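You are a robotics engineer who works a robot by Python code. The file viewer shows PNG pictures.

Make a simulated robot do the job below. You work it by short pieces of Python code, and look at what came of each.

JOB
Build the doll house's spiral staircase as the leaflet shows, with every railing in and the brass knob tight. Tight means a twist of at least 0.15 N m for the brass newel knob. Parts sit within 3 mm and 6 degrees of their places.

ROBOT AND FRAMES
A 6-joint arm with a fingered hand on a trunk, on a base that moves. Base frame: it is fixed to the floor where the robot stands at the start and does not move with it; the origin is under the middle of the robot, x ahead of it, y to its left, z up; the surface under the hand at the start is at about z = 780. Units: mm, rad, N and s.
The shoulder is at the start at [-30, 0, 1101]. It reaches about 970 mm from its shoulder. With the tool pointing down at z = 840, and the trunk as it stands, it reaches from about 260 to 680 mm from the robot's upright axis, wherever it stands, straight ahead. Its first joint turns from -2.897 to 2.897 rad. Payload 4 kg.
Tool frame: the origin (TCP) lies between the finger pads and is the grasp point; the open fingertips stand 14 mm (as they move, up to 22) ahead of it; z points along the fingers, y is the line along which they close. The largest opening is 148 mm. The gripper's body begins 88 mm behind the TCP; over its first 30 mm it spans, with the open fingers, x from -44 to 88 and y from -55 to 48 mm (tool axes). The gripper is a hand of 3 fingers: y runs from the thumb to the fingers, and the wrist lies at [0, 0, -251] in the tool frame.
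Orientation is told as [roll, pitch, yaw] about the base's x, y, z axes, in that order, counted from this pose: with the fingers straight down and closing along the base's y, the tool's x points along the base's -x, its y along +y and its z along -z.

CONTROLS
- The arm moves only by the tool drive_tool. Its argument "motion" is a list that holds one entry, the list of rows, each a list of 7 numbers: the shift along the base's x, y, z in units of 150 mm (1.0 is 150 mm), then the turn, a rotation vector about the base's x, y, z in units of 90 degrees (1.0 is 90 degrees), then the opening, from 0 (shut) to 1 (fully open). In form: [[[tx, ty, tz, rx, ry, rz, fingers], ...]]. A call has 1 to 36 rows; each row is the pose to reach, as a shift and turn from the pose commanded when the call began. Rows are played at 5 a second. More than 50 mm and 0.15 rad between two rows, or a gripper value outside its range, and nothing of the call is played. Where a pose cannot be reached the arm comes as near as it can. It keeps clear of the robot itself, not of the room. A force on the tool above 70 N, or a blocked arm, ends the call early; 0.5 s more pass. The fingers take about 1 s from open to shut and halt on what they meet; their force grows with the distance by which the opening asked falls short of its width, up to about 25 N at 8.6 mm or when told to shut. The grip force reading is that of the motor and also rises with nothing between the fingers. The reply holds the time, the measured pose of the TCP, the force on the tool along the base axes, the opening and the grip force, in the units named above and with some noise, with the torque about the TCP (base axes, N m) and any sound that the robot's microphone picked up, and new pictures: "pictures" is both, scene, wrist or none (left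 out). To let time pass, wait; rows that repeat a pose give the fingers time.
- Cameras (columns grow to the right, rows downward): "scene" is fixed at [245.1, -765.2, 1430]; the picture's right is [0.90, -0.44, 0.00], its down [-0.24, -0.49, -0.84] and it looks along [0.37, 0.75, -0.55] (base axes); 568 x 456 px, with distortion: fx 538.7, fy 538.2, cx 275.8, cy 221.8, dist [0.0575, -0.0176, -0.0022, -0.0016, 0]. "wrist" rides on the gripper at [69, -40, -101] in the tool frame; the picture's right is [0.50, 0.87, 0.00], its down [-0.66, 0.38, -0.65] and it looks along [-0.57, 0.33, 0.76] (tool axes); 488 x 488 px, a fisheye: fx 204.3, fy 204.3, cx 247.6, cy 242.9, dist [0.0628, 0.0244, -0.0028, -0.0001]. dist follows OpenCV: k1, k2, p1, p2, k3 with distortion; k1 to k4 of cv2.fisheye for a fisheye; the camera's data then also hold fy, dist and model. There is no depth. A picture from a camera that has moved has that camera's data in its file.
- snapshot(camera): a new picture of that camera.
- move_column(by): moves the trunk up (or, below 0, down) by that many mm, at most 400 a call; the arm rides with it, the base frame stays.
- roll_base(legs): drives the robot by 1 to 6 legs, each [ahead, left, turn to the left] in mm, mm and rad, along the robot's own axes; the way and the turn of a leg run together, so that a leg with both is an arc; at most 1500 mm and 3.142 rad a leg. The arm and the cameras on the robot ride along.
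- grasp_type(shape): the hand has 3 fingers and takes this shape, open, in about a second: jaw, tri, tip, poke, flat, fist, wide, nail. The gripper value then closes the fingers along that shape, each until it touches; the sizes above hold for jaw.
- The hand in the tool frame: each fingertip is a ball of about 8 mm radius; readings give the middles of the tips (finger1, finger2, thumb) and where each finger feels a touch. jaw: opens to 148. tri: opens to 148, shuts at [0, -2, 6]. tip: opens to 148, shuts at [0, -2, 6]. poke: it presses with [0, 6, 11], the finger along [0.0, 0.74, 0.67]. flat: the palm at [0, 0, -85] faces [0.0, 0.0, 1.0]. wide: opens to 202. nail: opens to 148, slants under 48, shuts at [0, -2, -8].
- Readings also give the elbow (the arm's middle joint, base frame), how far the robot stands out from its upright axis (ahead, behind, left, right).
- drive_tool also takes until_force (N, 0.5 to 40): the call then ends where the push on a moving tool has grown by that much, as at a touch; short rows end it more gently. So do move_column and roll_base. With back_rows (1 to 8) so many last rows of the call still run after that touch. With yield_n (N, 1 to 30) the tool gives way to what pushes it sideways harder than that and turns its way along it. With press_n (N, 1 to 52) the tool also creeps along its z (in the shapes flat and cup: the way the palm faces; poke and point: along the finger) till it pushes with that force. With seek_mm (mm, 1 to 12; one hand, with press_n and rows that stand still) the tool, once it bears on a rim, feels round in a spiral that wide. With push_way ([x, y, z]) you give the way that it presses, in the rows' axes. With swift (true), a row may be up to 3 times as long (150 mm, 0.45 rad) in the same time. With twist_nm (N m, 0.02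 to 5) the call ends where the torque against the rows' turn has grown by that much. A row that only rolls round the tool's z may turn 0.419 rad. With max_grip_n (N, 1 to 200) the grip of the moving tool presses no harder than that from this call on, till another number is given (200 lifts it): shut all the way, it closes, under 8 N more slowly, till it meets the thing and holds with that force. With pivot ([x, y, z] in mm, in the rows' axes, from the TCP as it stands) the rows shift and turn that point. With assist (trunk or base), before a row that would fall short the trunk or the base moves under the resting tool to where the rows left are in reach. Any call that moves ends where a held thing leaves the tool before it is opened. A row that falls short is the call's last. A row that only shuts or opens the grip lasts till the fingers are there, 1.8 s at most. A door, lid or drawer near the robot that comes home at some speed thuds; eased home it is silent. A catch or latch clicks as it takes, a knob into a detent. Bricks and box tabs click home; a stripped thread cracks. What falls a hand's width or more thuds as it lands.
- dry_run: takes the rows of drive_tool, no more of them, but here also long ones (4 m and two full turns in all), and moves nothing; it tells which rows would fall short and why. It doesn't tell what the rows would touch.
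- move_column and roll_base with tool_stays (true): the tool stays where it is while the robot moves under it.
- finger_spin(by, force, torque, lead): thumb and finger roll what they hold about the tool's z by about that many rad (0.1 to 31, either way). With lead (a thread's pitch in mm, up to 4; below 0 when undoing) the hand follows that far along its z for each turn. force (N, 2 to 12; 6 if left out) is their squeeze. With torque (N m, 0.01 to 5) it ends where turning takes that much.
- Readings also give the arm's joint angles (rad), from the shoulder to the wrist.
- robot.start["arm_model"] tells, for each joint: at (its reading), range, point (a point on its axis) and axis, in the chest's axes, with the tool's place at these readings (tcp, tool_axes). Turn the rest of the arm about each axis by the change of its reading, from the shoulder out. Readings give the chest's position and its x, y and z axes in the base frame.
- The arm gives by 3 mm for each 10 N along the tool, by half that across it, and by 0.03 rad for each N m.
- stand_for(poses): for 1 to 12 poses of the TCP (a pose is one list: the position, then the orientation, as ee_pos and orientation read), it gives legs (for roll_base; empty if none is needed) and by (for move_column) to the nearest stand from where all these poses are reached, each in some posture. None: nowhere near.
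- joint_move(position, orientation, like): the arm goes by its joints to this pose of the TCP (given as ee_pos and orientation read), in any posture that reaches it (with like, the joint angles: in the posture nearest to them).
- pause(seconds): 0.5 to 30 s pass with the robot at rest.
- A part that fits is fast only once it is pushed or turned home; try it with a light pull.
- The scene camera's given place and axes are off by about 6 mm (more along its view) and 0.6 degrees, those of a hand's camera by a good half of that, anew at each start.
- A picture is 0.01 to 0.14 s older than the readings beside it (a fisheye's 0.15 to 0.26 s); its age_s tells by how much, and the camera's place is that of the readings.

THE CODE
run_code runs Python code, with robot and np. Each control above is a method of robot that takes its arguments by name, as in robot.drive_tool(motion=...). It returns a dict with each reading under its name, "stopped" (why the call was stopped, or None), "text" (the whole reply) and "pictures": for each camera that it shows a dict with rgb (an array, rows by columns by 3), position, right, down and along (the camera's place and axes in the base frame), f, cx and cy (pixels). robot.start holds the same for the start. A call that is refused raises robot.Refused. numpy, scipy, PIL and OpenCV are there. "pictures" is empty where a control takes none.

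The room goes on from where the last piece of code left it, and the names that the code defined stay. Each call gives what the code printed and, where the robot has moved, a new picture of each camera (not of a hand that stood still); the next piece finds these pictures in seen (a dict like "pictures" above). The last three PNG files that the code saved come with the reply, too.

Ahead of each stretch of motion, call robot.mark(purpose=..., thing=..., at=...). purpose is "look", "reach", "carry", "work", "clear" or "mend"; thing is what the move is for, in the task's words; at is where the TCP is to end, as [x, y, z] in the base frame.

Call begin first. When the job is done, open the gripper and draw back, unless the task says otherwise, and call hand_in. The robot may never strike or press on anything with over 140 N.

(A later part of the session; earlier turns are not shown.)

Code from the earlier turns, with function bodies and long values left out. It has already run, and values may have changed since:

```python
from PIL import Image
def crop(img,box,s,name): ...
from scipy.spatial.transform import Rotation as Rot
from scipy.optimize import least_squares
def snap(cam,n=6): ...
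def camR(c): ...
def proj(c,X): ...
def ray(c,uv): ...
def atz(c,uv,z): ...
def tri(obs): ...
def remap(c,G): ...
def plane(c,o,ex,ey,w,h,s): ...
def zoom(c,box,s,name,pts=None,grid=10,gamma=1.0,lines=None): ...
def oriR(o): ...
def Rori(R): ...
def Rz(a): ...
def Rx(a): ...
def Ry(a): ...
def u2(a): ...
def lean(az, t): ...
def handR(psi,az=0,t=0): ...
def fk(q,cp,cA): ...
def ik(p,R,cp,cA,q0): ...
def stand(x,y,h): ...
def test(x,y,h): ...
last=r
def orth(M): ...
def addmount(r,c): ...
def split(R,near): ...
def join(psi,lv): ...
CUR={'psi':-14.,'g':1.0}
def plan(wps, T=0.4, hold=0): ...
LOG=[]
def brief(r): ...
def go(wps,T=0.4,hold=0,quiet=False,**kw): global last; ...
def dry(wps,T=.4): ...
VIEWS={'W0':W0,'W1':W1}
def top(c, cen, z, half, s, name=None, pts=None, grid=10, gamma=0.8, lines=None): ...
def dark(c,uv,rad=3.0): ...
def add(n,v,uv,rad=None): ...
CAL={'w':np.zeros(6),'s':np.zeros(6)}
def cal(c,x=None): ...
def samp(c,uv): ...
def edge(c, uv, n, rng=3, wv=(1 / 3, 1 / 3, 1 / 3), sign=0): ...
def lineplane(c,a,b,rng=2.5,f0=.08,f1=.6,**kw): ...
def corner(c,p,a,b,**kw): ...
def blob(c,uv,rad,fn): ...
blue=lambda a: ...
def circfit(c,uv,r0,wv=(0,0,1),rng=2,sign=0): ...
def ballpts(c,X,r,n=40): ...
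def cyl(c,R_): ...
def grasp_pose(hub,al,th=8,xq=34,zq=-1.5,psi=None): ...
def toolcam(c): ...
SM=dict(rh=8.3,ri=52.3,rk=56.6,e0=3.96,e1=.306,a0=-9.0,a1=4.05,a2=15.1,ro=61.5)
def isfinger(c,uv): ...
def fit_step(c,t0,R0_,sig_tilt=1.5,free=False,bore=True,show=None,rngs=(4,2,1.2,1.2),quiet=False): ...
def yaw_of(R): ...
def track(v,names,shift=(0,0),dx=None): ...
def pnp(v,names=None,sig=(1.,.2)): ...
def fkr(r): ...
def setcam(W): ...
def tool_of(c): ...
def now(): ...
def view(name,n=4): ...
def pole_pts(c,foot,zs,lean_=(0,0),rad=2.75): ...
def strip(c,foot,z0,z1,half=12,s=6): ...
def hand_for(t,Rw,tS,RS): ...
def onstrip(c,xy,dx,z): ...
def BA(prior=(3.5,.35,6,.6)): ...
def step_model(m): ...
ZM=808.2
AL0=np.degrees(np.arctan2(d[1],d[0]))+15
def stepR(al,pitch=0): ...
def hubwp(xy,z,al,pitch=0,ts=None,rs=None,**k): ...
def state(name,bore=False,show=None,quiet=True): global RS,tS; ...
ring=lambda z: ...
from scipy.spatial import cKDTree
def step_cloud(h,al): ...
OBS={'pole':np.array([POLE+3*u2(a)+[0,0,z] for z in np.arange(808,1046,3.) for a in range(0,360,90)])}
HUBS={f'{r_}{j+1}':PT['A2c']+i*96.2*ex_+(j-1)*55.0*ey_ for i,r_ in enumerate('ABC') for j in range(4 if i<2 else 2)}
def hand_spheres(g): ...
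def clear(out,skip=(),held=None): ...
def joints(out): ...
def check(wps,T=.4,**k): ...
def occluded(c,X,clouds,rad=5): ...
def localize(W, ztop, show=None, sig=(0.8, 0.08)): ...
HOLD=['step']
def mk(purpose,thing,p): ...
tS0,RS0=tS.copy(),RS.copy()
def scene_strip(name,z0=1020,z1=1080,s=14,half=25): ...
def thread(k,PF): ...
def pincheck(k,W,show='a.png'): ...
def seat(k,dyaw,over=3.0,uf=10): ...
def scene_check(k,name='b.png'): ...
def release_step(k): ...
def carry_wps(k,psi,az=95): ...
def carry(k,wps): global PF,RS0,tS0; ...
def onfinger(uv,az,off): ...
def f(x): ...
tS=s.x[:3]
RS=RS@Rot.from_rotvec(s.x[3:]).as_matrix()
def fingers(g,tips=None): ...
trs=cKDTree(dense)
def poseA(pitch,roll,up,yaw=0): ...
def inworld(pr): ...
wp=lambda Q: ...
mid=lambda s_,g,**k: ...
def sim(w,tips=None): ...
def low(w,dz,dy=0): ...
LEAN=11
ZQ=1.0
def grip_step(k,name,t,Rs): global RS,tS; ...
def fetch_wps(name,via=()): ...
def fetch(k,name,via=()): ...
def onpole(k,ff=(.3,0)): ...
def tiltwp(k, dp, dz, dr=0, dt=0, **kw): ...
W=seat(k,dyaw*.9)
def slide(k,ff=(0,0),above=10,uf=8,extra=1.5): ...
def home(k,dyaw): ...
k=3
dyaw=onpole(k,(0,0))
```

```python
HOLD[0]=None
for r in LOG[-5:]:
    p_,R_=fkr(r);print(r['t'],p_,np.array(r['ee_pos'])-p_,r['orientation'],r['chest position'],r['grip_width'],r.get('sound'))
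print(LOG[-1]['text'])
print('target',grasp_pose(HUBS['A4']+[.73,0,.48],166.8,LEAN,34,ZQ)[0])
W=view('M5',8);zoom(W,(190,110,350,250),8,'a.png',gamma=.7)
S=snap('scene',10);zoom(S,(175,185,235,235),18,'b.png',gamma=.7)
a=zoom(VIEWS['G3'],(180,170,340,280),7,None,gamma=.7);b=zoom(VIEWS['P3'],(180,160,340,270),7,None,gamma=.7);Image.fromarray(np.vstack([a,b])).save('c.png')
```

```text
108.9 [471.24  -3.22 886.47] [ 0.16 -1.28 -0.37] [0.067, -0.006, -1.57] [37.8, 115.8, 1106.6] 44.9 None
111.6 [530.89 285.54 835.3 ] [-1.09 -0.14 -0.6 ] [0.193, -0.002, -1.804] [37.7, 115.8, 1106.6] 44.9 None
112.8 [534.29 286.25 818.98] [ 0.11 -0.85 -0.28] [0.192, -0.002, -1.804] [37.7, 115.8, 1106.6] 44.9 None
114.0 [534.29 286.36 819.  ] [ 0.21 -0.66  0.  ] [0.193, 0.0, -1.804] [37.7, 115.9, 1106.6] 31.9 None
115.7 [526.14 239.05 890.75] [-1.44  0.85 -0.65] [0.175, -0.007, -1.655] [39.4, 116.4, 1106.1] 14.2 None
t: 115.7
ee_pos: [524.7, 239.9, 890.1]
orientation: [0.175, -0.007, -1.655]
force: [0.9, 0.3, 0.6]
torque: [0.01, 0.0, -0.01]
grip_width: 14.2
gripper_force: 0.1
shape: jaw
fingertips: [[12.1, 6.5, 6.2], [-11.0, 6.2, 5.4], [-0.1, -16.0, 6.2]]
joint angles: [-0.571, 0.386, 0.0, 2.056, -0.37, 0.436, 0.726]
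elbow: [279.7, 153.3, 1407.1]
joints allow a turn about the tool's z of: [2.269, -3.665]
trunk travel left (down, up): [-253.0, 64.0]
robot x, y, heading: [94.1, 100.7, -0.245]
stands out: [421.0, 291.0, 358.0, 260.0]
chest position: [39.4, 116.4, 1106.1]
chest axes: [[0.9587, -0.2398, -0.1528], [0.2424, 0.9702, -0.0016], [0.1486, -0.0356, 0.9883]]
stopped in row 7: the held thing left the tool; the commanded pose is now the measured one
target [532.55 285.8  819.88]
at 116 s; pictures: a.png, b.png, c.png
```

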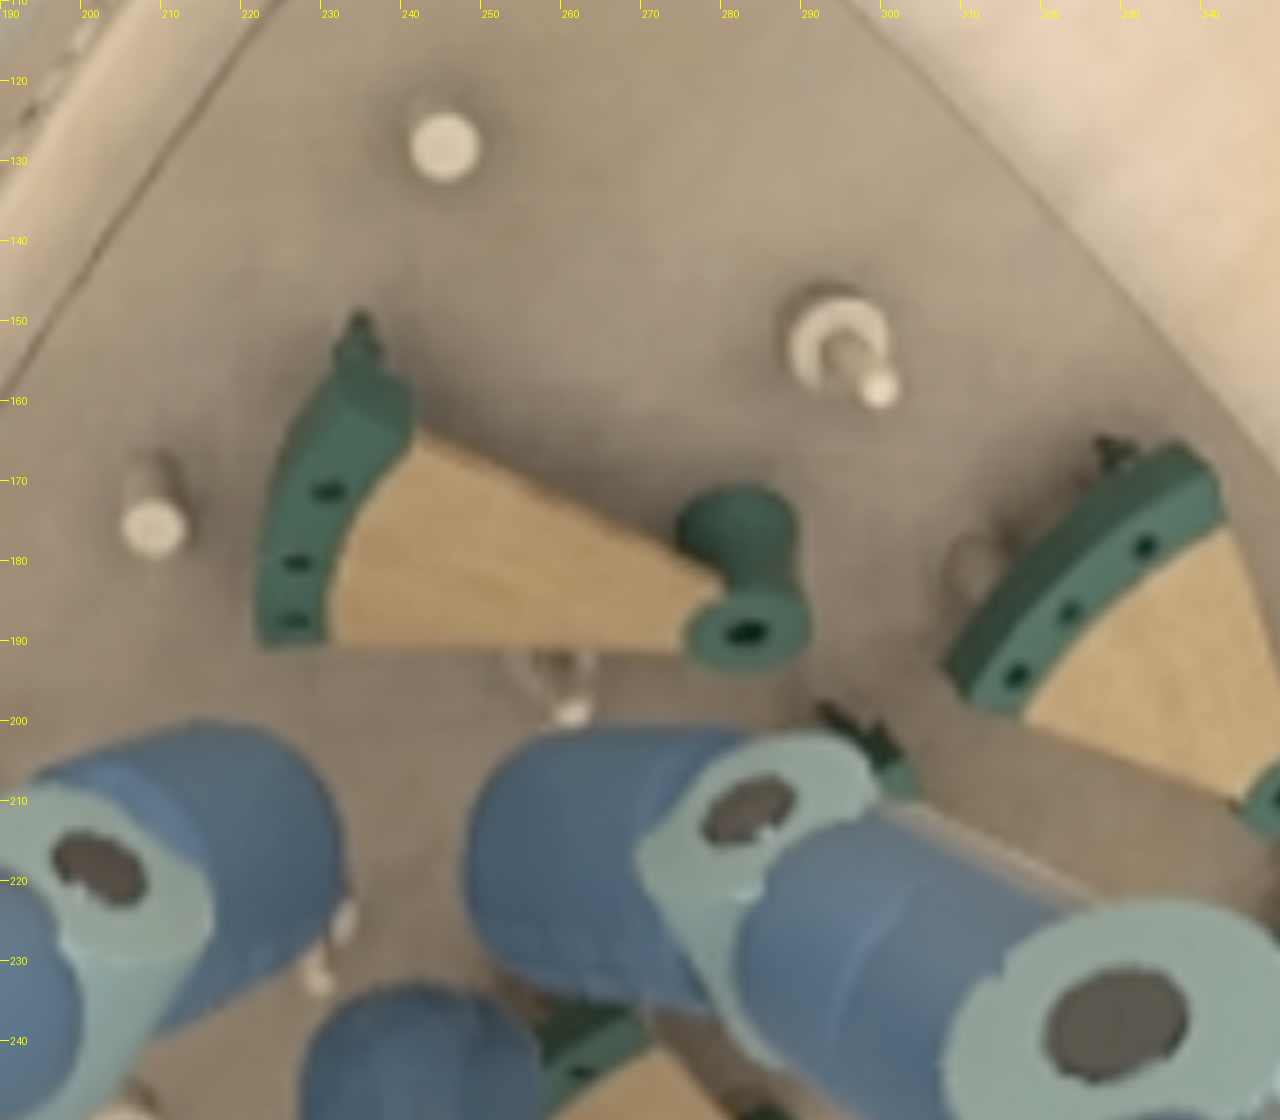

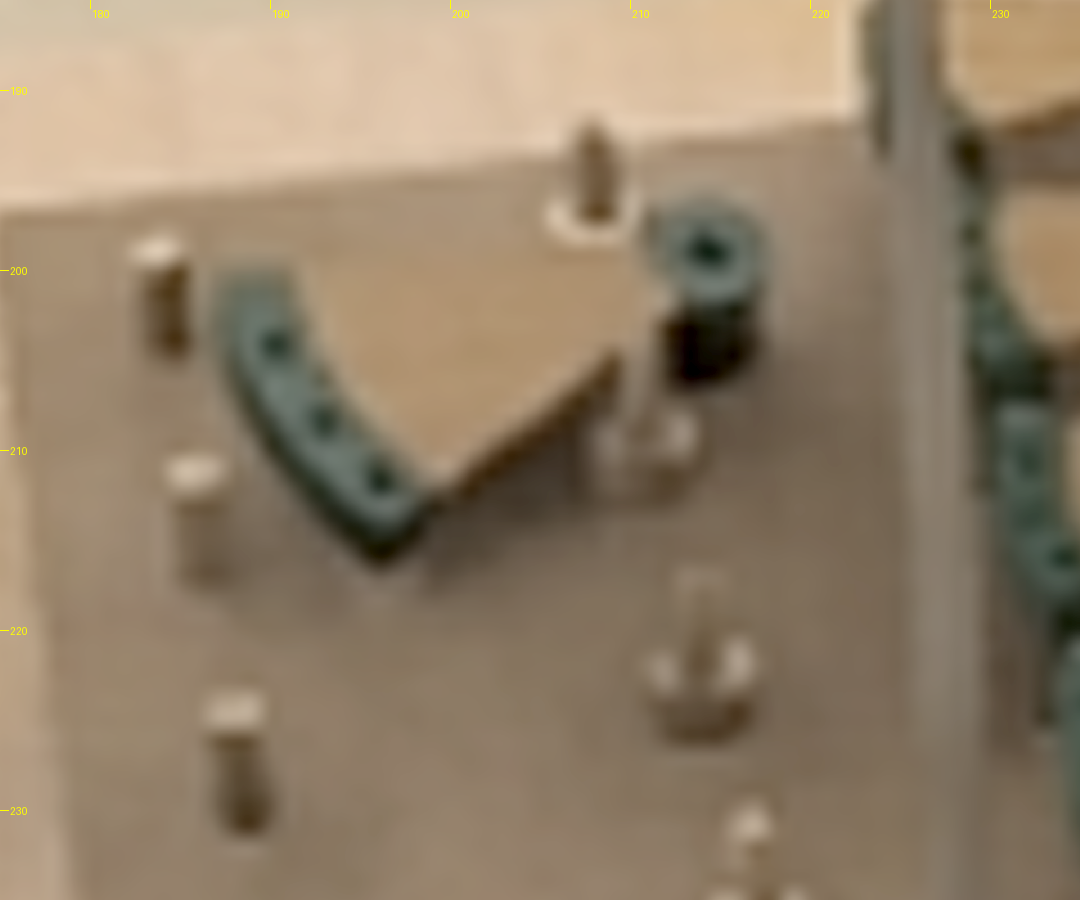

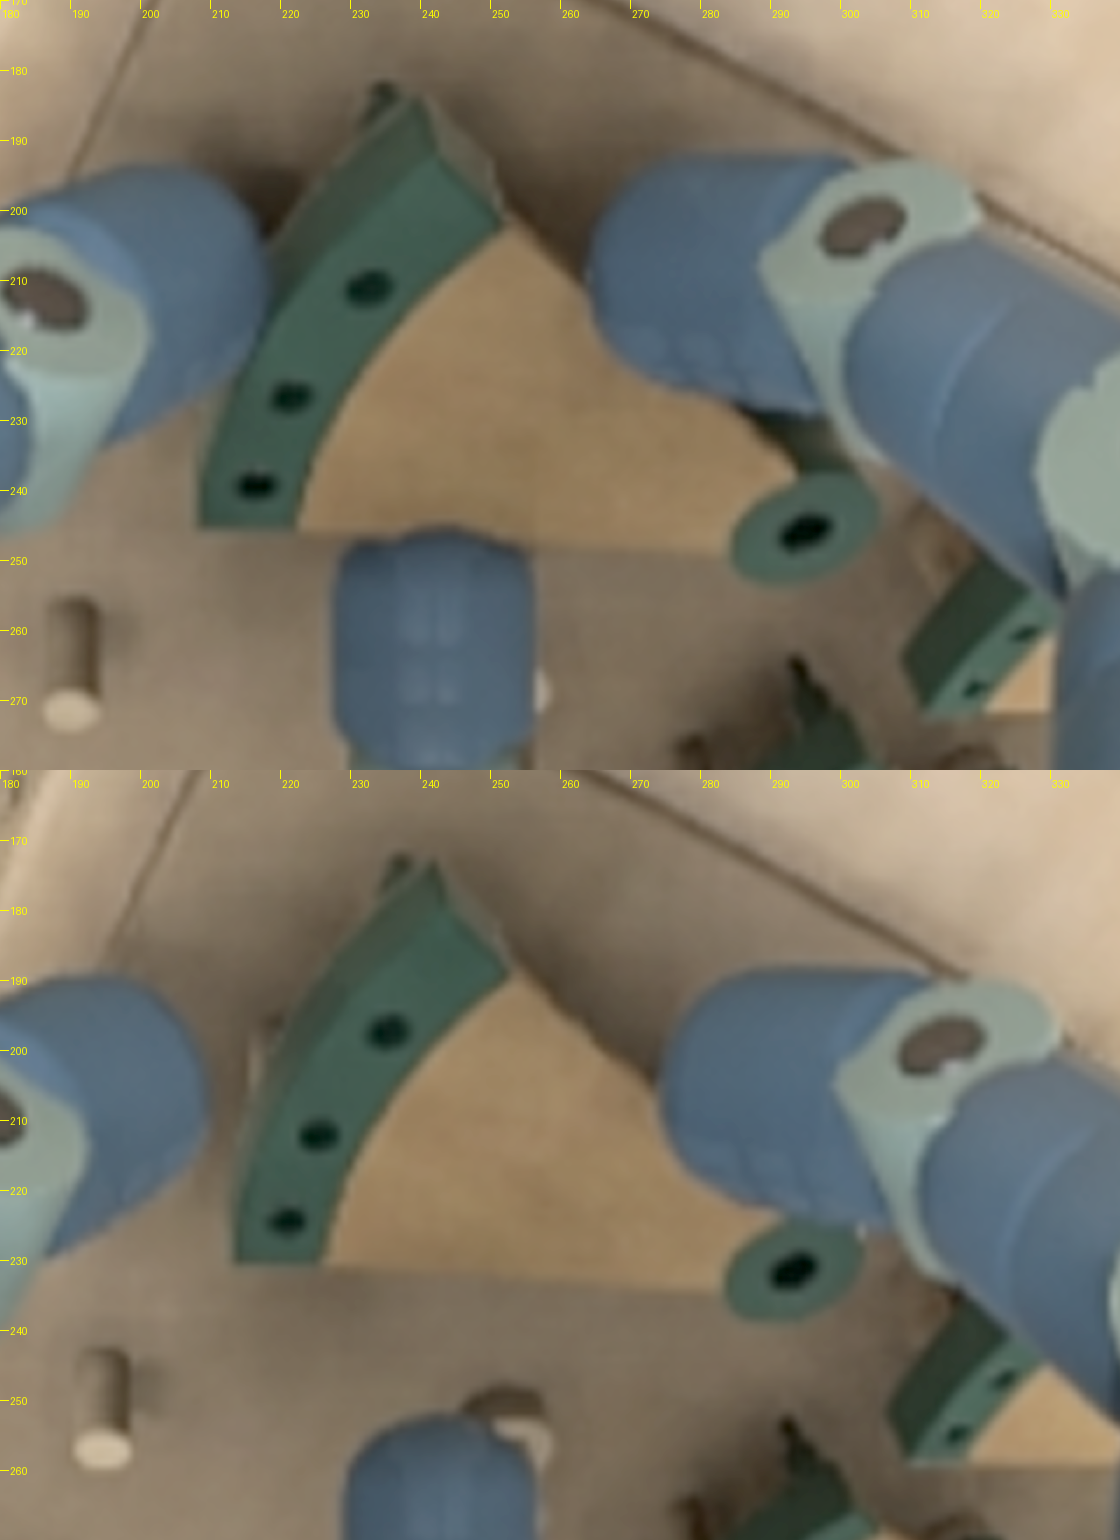

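```python
W=VIEWS['M5'];c=cal(W);cs=cal(S);H=step_model(SM)[3]
Uw=np.array([dark(W,u,2.3) for u in[(231,171.5),(227.2,180.3),(226.7,187.7),(283.2,189.2)]]);Us=np.array([dark(S,u,1.3) for u in[(190.3,204.2),(193,208.3),(196.1,211.7),(214.4,199)]])
def f(x):
    R_=Rot.from_rotvec(x[3:6]).as_matrix()@Rz(200);X=x[:3]+H@R_.T
    return np.r_[(proj(cal(W,CAL['w']+x[6:12]),X)-Uw).ravel()/.15,(proj(cs,X)-Us).ravel()/.2,x[6:9]/1.5,x[9:12]/.1,(proj(cal(W,CAL['w']+x[6:12]),np.array([np.r_[HUBS[n][:2],810.5] for n in('A3','A4')]))-[(261.7,199),(300,158.5)]).ravel()/.5]
s=least_squares(f,np.r_[585,245,808,0.3,0,0,np.zeros(6)]);tF=s.x[:3];RF=Rot.from_rotvec(s.x[3:6]).as_matrix()@Rz(200);print(tF,s.x[6:],s.fun.round(1));dW=s.x[6:12]
tF2,RF2=fit_step(cal(W,CAL['w']+dW),tF,RF,sig_tilt=1,show='a.png')
def ypr(R): return 'yaw %.1f pitch %.1f roll %.1f'%(yaw_of(R),np.degrees(np.arcsin(R[2,0])),np.degrees(np.arcsin(R[2,1])))
print(ypr(RF),tF2,ypr(RF2))
for nm,q in[('pin',56.6*u2(-15)+[0,0,-24]),('corner',61.5*u2(20)+[0,0,-9]),('hub',[0,8.3,-18]),('low edge 36',[36,14.9,-1.5]),('high edge',[36,-14.9,-1.5]),('rim',[61.5,0,-4.5])]: print(nm,tF2+RF2@q)
for n in('A3','A4'):
    print(n,'peg top',RF2.T@(np.r_[HUBS[n][:2],811]-tF2),'dowel top',RF2.T@(np.r_[(HUBS[n]+56.5*u2(177.5))[:2],806]-tF2))
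top(cal(W,CAL['w']+dW),(560,245),803,(70,55),9,'b.png')
```

```text
[581.44 239.36 809.47] [-1.97  0.84 -1.25  0.    0.04 -0.01] [-0.4 -0.1  1.1  0.3 -1.  -0.3  0.  -0.1  0.5  0.3  0.1 -0.  -0.1 -0.3  0.2 -0.4 -1.3  0.6 -0.8  0.   0.4 -0.1 -0.7  0.4  1.1  0.2]
step fit d [-0.16  0.01  0.15 -0.73  0.08 -0.06] sd [0.17 0.18 0.35 0.36 0.32 0.35] n 58 rms 0.14 holes [-0.16 -0.01  0.01 -0.1  -0.23 -0.25 -0.   -0.02] {}
yaw 189.4 pitch -1.9 roll -21.7 [581.29 239.38 809.62] yaw 189.3 pitch -2.0 roll -22.4
pin [524.25 252.99 791.16]
corner [527.44 214.29 791.32]
hub [582.08 238.69 789.83]
low edge 36 [548.16 220.55 801.33]
high edge [543.31 247.67 812.68]
rim [520.5  231.12 803.36]
A3 peg top [18.65 13.75  7.86] dowel top [74.09  4.22  0.56]
A4 peg top [ -3.1  -33.25 -12.33] dowel top [ 52.33 -42.78 -19.62]
at 116 s; pictures: a.png, b.png
```

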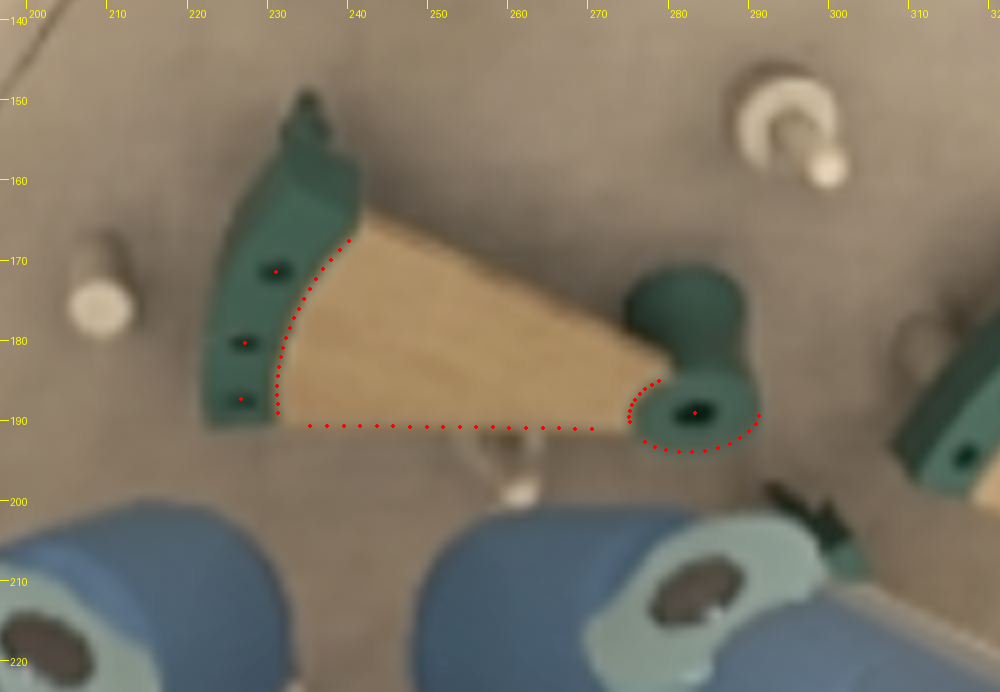

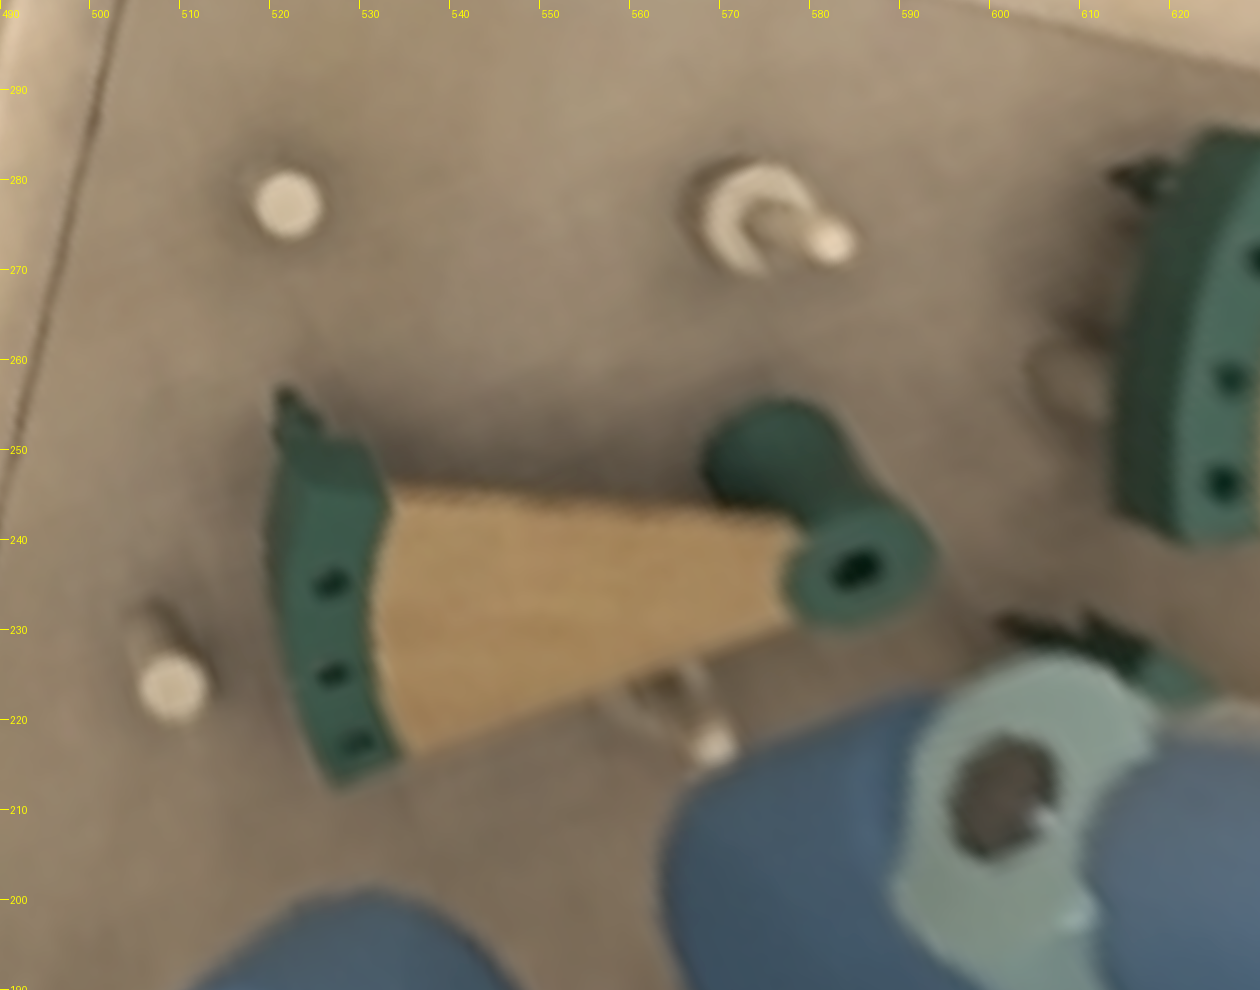

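```python
CMD={}
def plan(wps,T=0.4,hold=0,rel=False):
    p0,Rs=now()
    if not rel and CMD: p0,Rs=CMD['p'],CMD['R']
    psi,lv=split(Rs,CUR['psi']);X=[np.r_[p0,psi,lv,CUR['g']]];ts=[0]
    for w in wps:
        a=X[-1];p=np.array(w.get('p',a[:3]),float)
        if 'R' in w: psi,lv=split(w['R'],w.get('psi',a[3]))
        else: psi,lv=a[3],a[4:7]
        g=w['g']/148 if 'g' in w else a[7]
        b=np.r_[p,psi,lv,g];ang=np.hypot(np.radians(b[3]-a[3]),np.linalg.norm(b[4:7]-a[4:7]))
        ts.append(ts[-1]+max(np.linalg.norm(b[:3]-a[:3])/w.get('v',200),ang/w.get('w',.68),abs(b[7]-a[7])/1.0,w.get('t',.02)));X.append(b)
    X=np.array(X);n=max(1,int(np.ceil((ts[-1]+T)/.2-1e-6)));tt=np.arange(1,n+1)*(ts[-1]+T)/n
    out=[[np.interp(np.linspace(t-T,t,21),ts,X[:,j]).mean() for j in range(8)] for t in tt];out+=[out[-1]]*hold
    rows=[list((o[:3]-p0)/150)+list(Rot.from_matrix(join(o[3],o[4:7])@Rs.T).as_rotvec()/(np.pi/2))+[float(np.clip(o[7],0,1))] for o in np.array(out)]
    return [[float(x) for x in r_] for r_ in rows],np.array(out)
ERR=[]
def go(wps,T=0.4,hold=0,quiet=False,rel=True,**kw):
    global last
    rows,out=plan(wps,T,hold,rel)
    r=robot.drive_tool(motion=[rows],**kw);last=r;LOG.append(r);CUR['g']=out[-1][7]
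    if not r['stopped']: CUR['psi']=out[-1][3]
    p,R=now();d=np.array(rows[-1])
    if r['stopped'] or not CMD: CMD.update(p=p.copy(),R=R.copy());e=np.zeros(3)
    else:
        CMD['p']=CMD['p']+150*d[:3];CMD['R']=Rot.from_rotvec(d[3:6]*np.pi/2).as_matrix()@CMD['R'];e=p-CMD['p'];ERR.append(e)
        g_=.3 if np.linalg.norm(d[:3])*150>8 and hold>=2 and np.linalg.norm(r['force'])<2 else 0
        CMD['p']=CMD['p']+g_*e;CMD['R']=Rot.from_rotvec(g_*Rot.from_matrix(R@CMD['R'].T).as_rotvec()).as_matrix()@CMD['R']
    if not quiet or r['stopped']: brief(r)
    print('  at',p,'psi %.1f'%CUR['psi'],'miss',p-out[-1][:3],'fk-cmd',e,'rows',len(rows))
    return r
OBS.pop('A4',None)
OBS['pegs']=np.array([np.r_[HUBS[n][:2],z]+2.8*u2(a) for n in('A1','A2','A3','A4') for z in range(791,812,2) for a in range(0,360,60)]+[np.r_[(HUBS[n]+56.5*u2(177.5))[:2],z]+3.5*u2(a) for n in('A1','A2','A3','A4') for z in range(792,807,2) for a in range(0,360,45)])
def gp_tilt(t,Rs,xq=34,zq=0,yq=0,lean_=11):
    p_,R_=grasp_pose(np.zeros(3),0,lean_,xq,zq);return t+Rs@(p_+[0,yq,0]),Rs@R_
pP,RP=gp_tilt(tF2,RF2,39,.5,-6.5)
Fg=pP+fingers(54)@RP.T;tr=cKDTree(OBS['pegs'])
print('tips (step frame)',((Fg[:,0]-tF2)@RF2).round(1),'z',Fg[:,0,2],'to pegs',[(tr.query(f_[1:])[0].min()-9.5).round(1) for f_ in Fg],'to step',[(trs.query((f_-tF2)@RF2)[0].min()-5).round(1) for f_ in Fg])
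wps=[dict(p=pP+[0,0,50],R=RP,psi=-80,g=54,v=100),dict(p=pP+[0,0,22],v=60)]
CUR['g']=14/148;check(wps)
mk('mend','fourth step of the staircase',pP)
r=go(wps,hold=3);W=view('M6');c=cal(W)
t6,R6=fit_step(c,tF2,RF2,sig_tilt=1,show='a.png',rngs=(5,3,1.5,1.2));print(t6,ypr(R6))
```

```text
tips (step frame) [[ 34.5 -38.3   4.9]
 [ 34.5  25.3   4.9]
 [ 87.7  -6.5  -5. ]] z [827.57 803.37 804.47] to pegs [np.float64(22.1), np.float64(7.6), np.float64(6.3)] to step [np.float64(18.3), np.float64(6.5), np.float64(21.5)]
rows 8 {'pegs': (10.0, 7.0)} J5 -0.30..1.15 J6min 0.32 J7 -1.17..0.63 J4min 2.06 err 0.0 maxdq 0.56
t:118.4 | force:[0.1, -0.6, 0.0] | torque:[0.01, 0.0, 0.0] | grip_width:53.4 | gripper_force:0.1 | fingertips:[[29.6, 16.9, 6.6], [-30.1, 16.2, 6.5], [0.0, -35.2, 6.2]] | joint angles:[-0.302, 0.525, 0.0, 2.108, 1.166, 0.4, -1.183] {'mean force': [-0.46, 0.18, -0.02], "joints allow a turn about the tool's z of": [4.189, -1.745]}
  at [525.84 234.75 836.36] psi -82.3 miss [-2.23 -0.46  0.48] fk-cmd [0. 0. 0.] rows 11
step fit d [ 0.63  0.83 -0.29  0.32  0.04 -0.14] sd [0.22 0.09 0.3  0.29 0.21 0.16] n 60 rms 0.13 holes [-0.04 -0.1  -0.24  0.06 -0.03 -0.05 -0.11 -0.01] {}
[581.92 240.21 809.33] yaw 189.2 pitch -1.9 roll -22.1
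at 118 s; pictures: scene, wrist, a.png
```

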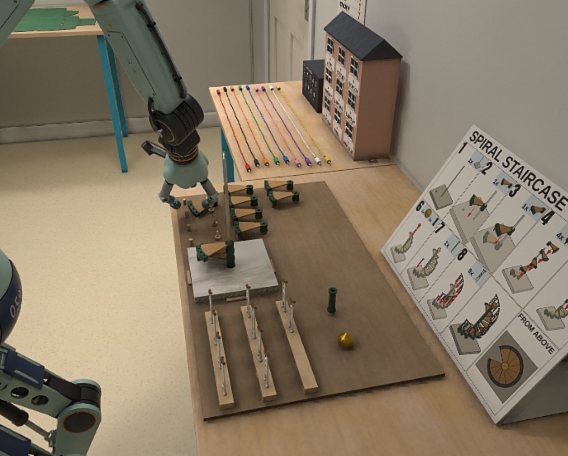

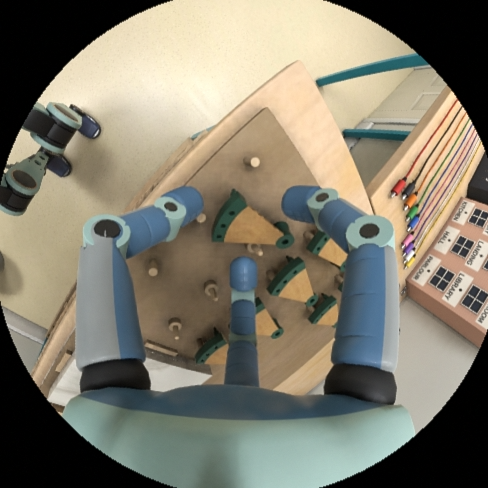

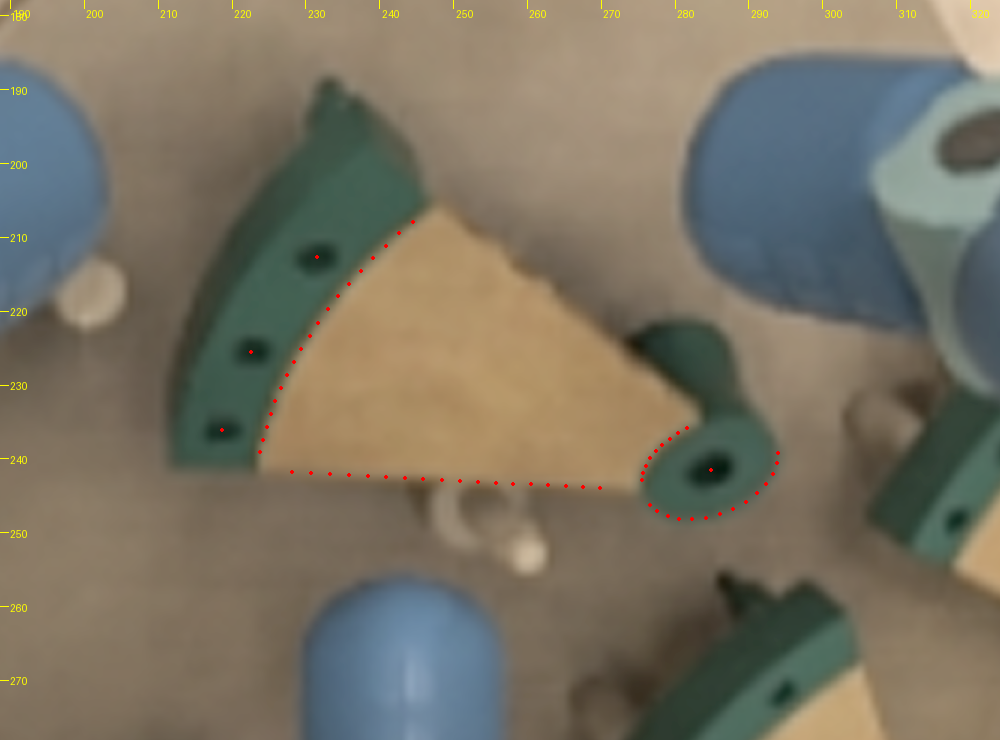

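```python
pP,RP=gp_tilt(t6,R6,39,.5,-6.5);pP=pP-[0,0,2.8]
r=go([dict(p=pP,R=RP,v=25),dict(p=pP+17*u2(99),v=15)],T=.2,hold=3,until_force=6)
W=view('M7');c=cal(W)
t7,R7=fit_step(c,t6+11*u2(99),R6,sig_tilt=2,show='a.png',rngs=(8,5,3,1.5,1.2));print(t7,ypr(R7))
for n in('A3','A4'):
    print(n,'peg top',R7.T@(np.r_[HUBS[n][:2],811]-t7),'dowel top',R7.T@(np.r_[(HUBS[n]+56.5*u2(177.5))[:2],806]-t7))
p,R=now();print('tips',(p+np.array(last['fingertips'])@R.T-t7)@R7)
```

```text
t:120.4 | stopped:stopped in row 7: the force on the tool changed by as much as was asked; the commanded pose now lies on the row's line, as far along as the tool got | force:[-0.8, 0.1, 3.9] | torque:[-0.05, 0.1, 0.01] | grip_width:53.9 | gripper_force:0.1 | fingertips:[[29.6, 16.9, 6.6], [-30.5, 17.9, 5.7], [0.4, -34.5, 5.7]] | joint angles:[-0.309, 0.588, 0.0, 2.087, 1.246, 0.374, -1.26] {'touch': [None, [-32.1, 12.9, 14.5], [-4.5, -36.9, 14.4]], "joints allow a turn about the tool's z of": [4.189, -1.745], 'stopped in row 7': "the force on the tool changed by as much as was asked; the commanded pose now lies on the row's line, as far along as the tool got"}
  at [528.16 236.61 812.04] psi -82.7 miss [  2.13 -16.39   1.26] fk-cmd [0. 0. 0.] rows 15
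step fit d [ -1.46 -10.4    2.27   1.64  -2.16 -13.84] sd [0.46 0.11 0.45 0.6  0.4  0.27] n 36 rms 0.22 holes [ 0.    0.   -0.36  0.03  0.03 -1.23 -0.01 -0.14] {}
[578.74 240.67 811.6 ] yaw 177.1 pitch 5.1 roll -20.0
A3 peg top [12.23 19.83  5.45] dowel top [68.06 23.67 -3.78]
A4 peg top [  1.87 -31.77 -12.46] dowel top [ 57.71 -27.92 -21.69]
tips [[ 39.76 -25.45  -3.35]
 [ 24.69  32.75  -3.63]
 [ 81.65  14.62 -14.96]]
at 120 s; pictures: scene, wrist, a.png
```

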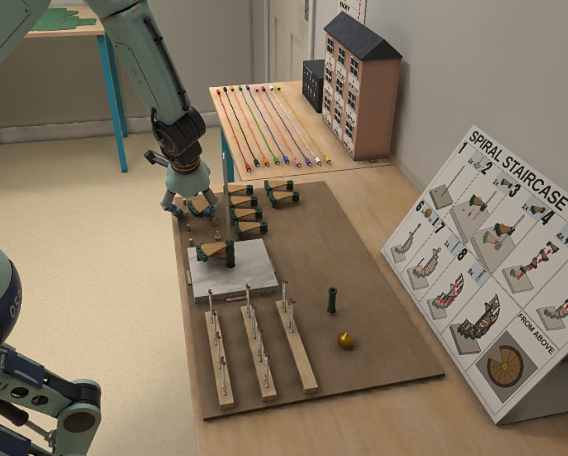

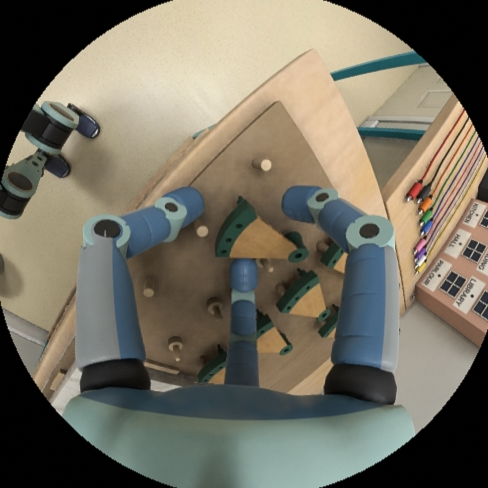

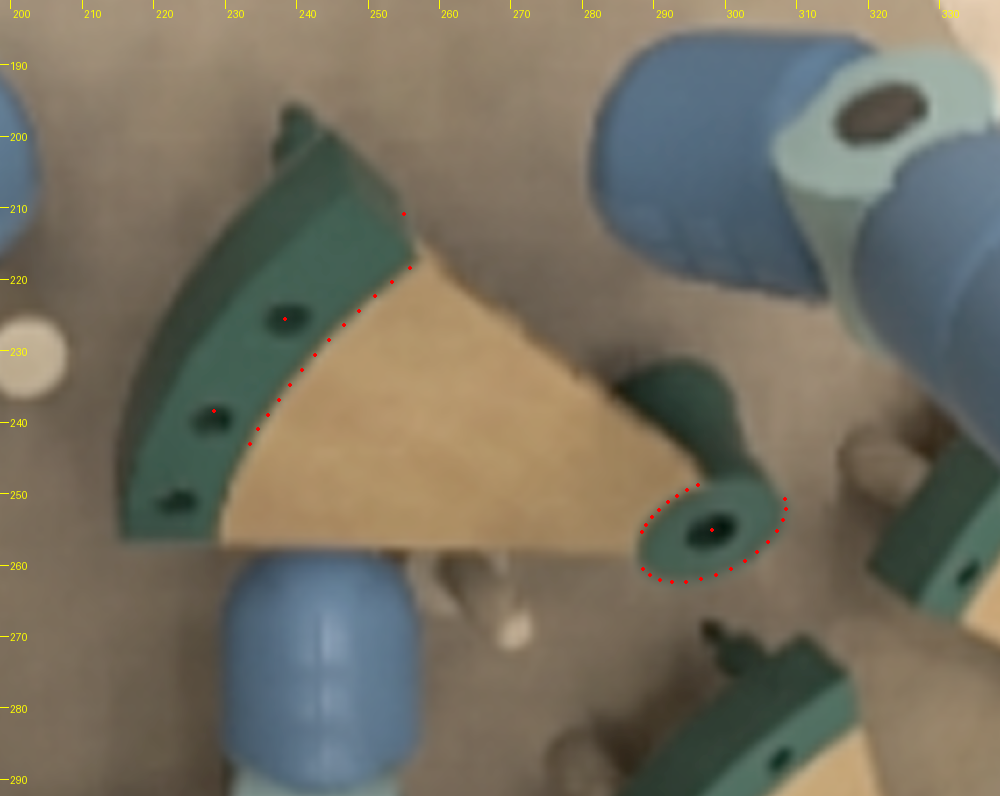

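```python
p,R=now();print('touch z',[(p+R@np.array(t_))[2].round(1) for t_ in last['touch'] if t_],'tips z',(p+np.array(last['fingertips'])@R.T)[:,2])
t7,R7=fit_step(c,t6,R6,sig_tilt=1);print(t7,ypr(R7),'tips',(p+np.array(last['fingertips'])@R.T-t7)@R7)
r=go([dict(p=p+[0,0,1.3]+2*u2(99),t=.3),dict(p=p+[0,0,1.3]+16*u2(99),v=15)],T=.2,hold=3,until_force=6)
W=view('M8');c=cal(W)
t8,R8=fit_step(c,t7+12*u2(99),R7,sig_tilt=2,show='a.png',rngs=(5,3,1.5,1.2));print(t8,ypr(R8))
p,R=now();print('tips',(p+np.array(last['fingertips'])@R.T-t8)@R8)
```

```text
touch z [np.float64(789.6), np.float64(789.6)] tips z [820.72 799.18 799.84]
step fit d [-0.34  0.02 -0.42  0.05  0.02  0.22] sd [0.22 0.08 0.23 0.28 0.2  0.17] n 54 rms 0.15 holes [-0.08 -0.12 -0.33  0.03 -0.07 -0.09 -0.05 -0.06] {}
[581.58 240.22 808.92] yaw 189.4 pitch -2.0 roll -22.0 tips [[ 35.14 -36.17  -0.55]
 [ 34.66  23.94   0.52]
 [ 85.94  -7.25  -9.42]]
t:122.7 | force:[-0.2, 0.7, 0.1] | torque:[-0.01, 0.02, -0.01] | grip_width:53.5 | gripper_force:0.2 | fingertips:[[29.6, 16.9, 6.6], [-30.5, 17.9, 5.7], [-0.1, -34.7, 5.7]] | joint angles:[-0.344, 0.585, 0.0, 2.093, 1.276, 0.358, -1.257] {'mean force': [-0.21, 0.03, -0.19], "joints allow a turn about the tool's z of": [4.189, -1.745]}
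  at [525.74 251.45 813.16] psi -82.7 miss [ 0.08 -0.96 -0.18] fk-cmd [ 0.08 -0.96 -0.18] rows 11
step fit d [ 0.82 -4.46 -0.23  1.92  2.18 -7.44] sd [0.22 0.09 0.23 0.26 0.19 0.13] n 52 rms 0.14 holes [-0.02 -0.03 -0.36 -0.03 -0.06 -0.06 -0.04 -0.12] {}
[580.53 247.61 808.69] yaw 181.7 pitch -1.4 roll -20.3
tips [[ 40.58 -38.77   0.73]
 [ 32.38  20.77  -0.41]
 [ 87.71  -3.32  -7.47]]
at 123 s; pictures: scene, wrist, a.png
```

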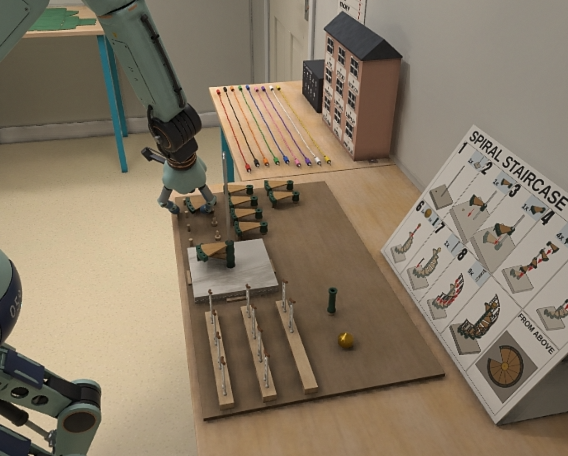

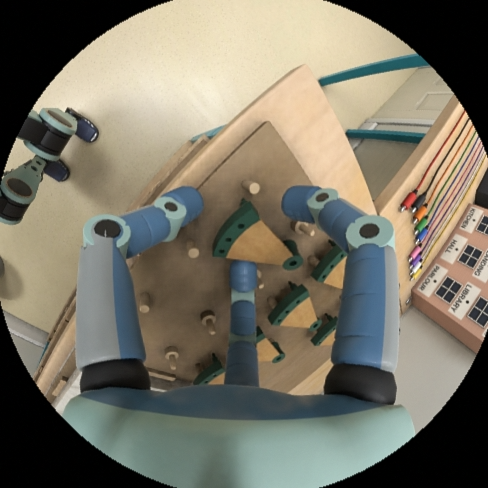

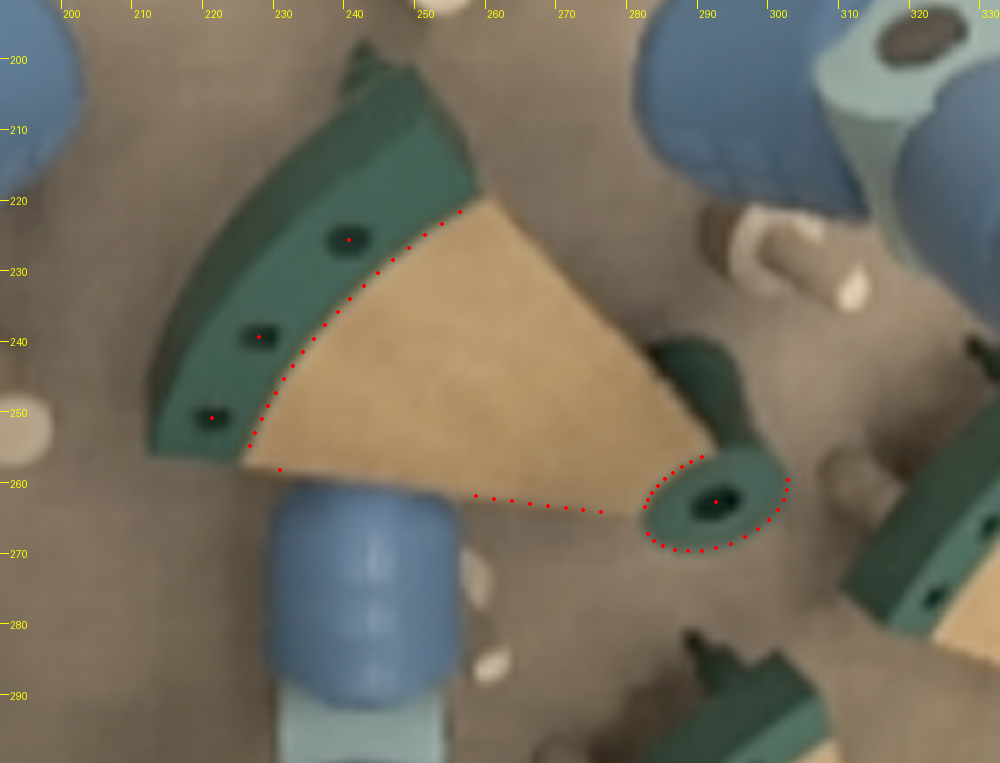

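```python
pG,RG=gp_tilt(t8,R8,34,0,0,10.5)
for g_ in(54,42,32):
    Fg=pG+fingers(g_)@RG.T;print(g_,'tips',((Fg[:,0]-t8)@R8).round(1).tolist(),'z',Fg[:,0,2],'to pegs',[float((tr.query(f_[1:])[0].min()-9.5).round(1)) for f_ in Fg])
r=go([dict(p=pG,R=RG,g=43,t=1.0)],T=.2,hold=3,until_force=6)
W=view('M9');c=cal(W);t9,R9=fit_step(c,t8,R8,sig_tilt=2,show='a.png');print(t9,ypr(R9))
p,R=now();print('in hand',R.T@(t9-p),'tips',(p+np.array(last['fingertips'])@R.T-t9)@R9)
```

```text
54 tips [[29.5, -31.8, 4.4], [29.5, 31.8, 4.4], [82.8, 0.0, -5.1]] z [823.13 801.05 801.92] to pegs [20.7, 3.3, 12.9]
42 tips [[32.4, -26.7, 3.8], [32.4, 26.7, 3.8], [77.0, 0.0, -4.1]] z [820.7  802.16 803.01] to pegs [20.2, 3.9, 10.5]
32 tips [[34.7, -22.4, 3.2], [34.7, 22.4, 3.2], [72.2, 0.0, -3.2]] z [818.67 803.07 803.91] to pegs [18.5, 5.3, 9.0]
t:124.7 | force:[0.7, -0.1, 0.2] | torque:[-0.01, -0.02, 0.03] | grip_width:41.6 | gripper_force:0.0 | fingertips:[[24.4, 15.1, 5.5], [-24.1, 15.1, 6.1], [0.6, -28.6, 6.1]] | joint angles:[-0.36, 0.581, 0.0, 2.098, 1.314, 0.293, -1.164] {'mean force': [0.19, 0.15, 0.32], "joints allow a turn about the tool's z of": [4.189, -1.92]}
  at [531.91 246.34 811.21] psi -90.0 miss [-0.64  1.34  0.4 ] fk-cmd [-0.58  0.67  0.27] rows 9
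step fit d [-1.51  0.09  0.06 -1.88  1.04 -0.87] sd [0.15 0.08 0.18 0.24 0.19 0.15] n 60 rms 0.13 holes [-0.1  -0.1  -0.09 -0.02 -0.02  0.03 -0.   -0.09] {}
[579.02 247.71 808.75] yaw 180.5 pitch -2.0 roll -22.3
in hand [-1.3  45.67 11.82] tips [[ 31.6  -25.22   0.56]
 [ 30.73  23.27   1.31]
 [ 74.23  -0.54  -6.47]]
at 125 s; pictures: scene, wrist, a.png
```

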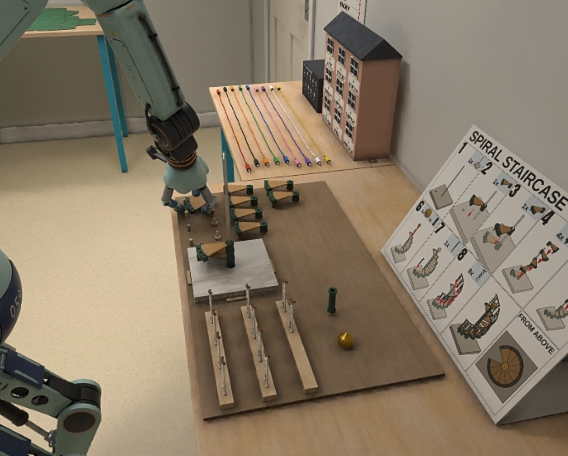

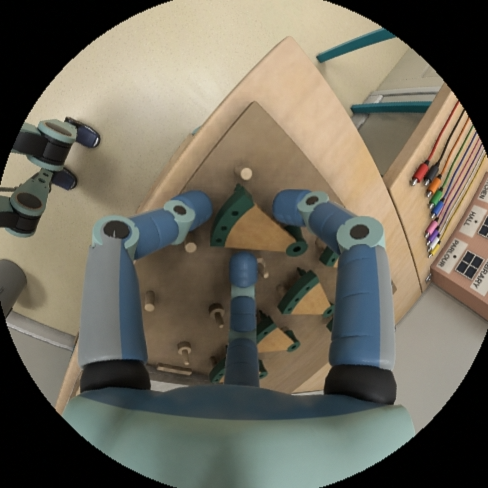

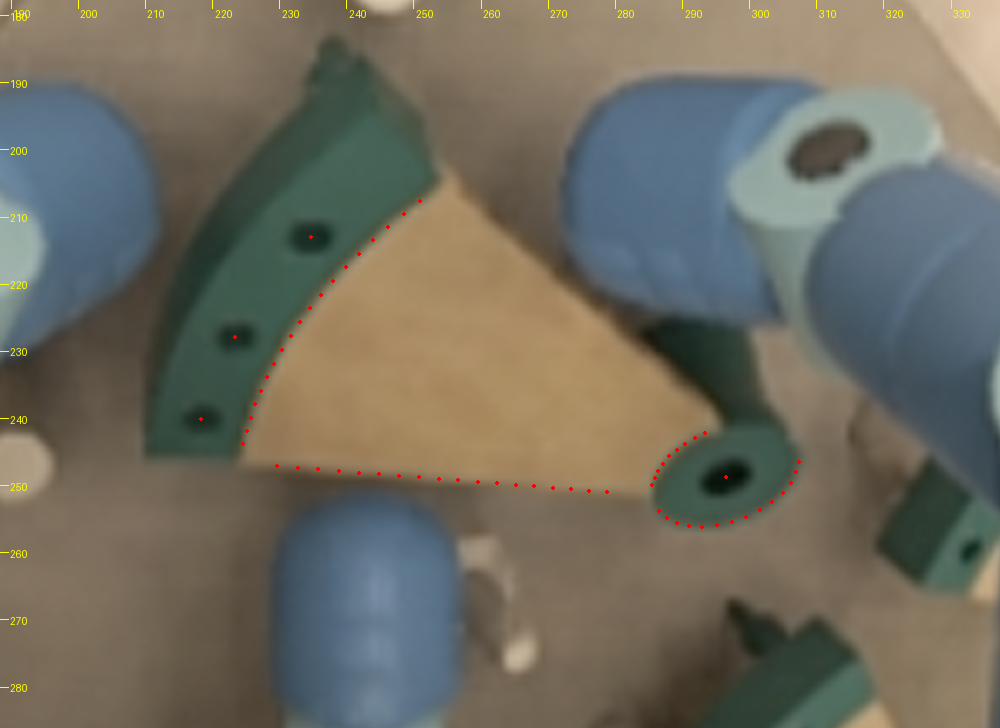

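```python
pG,RG=gp_tilt(t9,R9,34.3,-1.1,0,10.5);print(pG-p)
r=go([dict(p=pG,R=RG,t=.3)],T=.1,hold=2,quiet=True)
p,R=now();print('before closing',R.T@(t9-p))
r=go([dict(g=0)],T=.01,hold=3,max_grip_n=15);p,R=now();tS,RS=R.T@(t9-p),R.T@R9
W=state('G3b',bore=True,show='a.png');print('tips',(np.array(last['fingertips'])-tS)@RS,'touch',(np.array(last['touch'])-tS)@RS)
for v in('W5','G1','G2','G3'):
    Wv=VIEWS[v];t_,R_=fit_step(toolcam(Wv),np.array([0,46.5,10.]),RS,sig_tilt=3,quiet=True);print(v,((np.array(Wv['tips'])-t_)@R_).round(1).tolist())
```

```text
[-1.2   0.05 -1.96]
  at [532.09 244.25 809.98] psi -91.1 miss [ 1.39 -2.14  0.72] fk-cmd [ 0.99 -1.67  0.91] rows 4
before closing [ 1.72 45.43 12.17]
t:127.2 | force:[0.5, -0.3, 0.8] | torque:[0.01, 0.01, -0.03] | grip_width:30.8 | gripper_force:10.7 | fingertips:[[21.5, 11.8, 5.7], [-19.2, 10.8, 4.6], [-0.2, -21.7, 4.7]] | joint angles:[-0.347, 0.588, 0.0, 2.11, 1.438, 0.305, -1.283] {'mean force': [-0.23, 0.08, 2.38], 'touch': [[16.8, 10.3, 4.8], [-14.3, 9.5, 5.1], [0.0, -15.3, 6.5]], "joints allow a turn about the tool's z of": [4.363, -1.745]}
  at [532.13 244.36 808.64] psi -91.0 miss [ 0.04  0.12 -1.34] fk-cmd [ 1.02 -1.56 -0.43] rows 5
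  in hand [-0.07 47.65  9.47] hub(fk) [580.7  245.11 809.66] yaw 180.16 pitch -3.62 roll -21.76
tips [[ 35.95 -21.64  -1.93]
 [ 37.21  19.04  -0.59]
 [ 69.27   0.01  -5.81]] touch [[ 37.58 -16.95  -1.22]
 [ 38.41  14.15  -1.33]
 [ 62.67  -0.16  -6.62]]
W5 [[35.7, -21.2, -1.0], [36.6, 18.7, -1.4], [67.7, -1.6, -4.8]]
G1 [[35.7, -21.4, -2.1], [36.2, 18.5, -2.6], [66.3, -1.9, -7.8]]
G2 [[36.9, -21.1, -1.5], [36.5, 18.8, -1.0], [66.3, -2.4, -5.8]]
G3 [[34.9, -20.5, 0.5], [35.2, 18.9, 1.3], [68.1, 0.2, -5.5]]
at 127 s; pictures: scene, wrist, a.png
```

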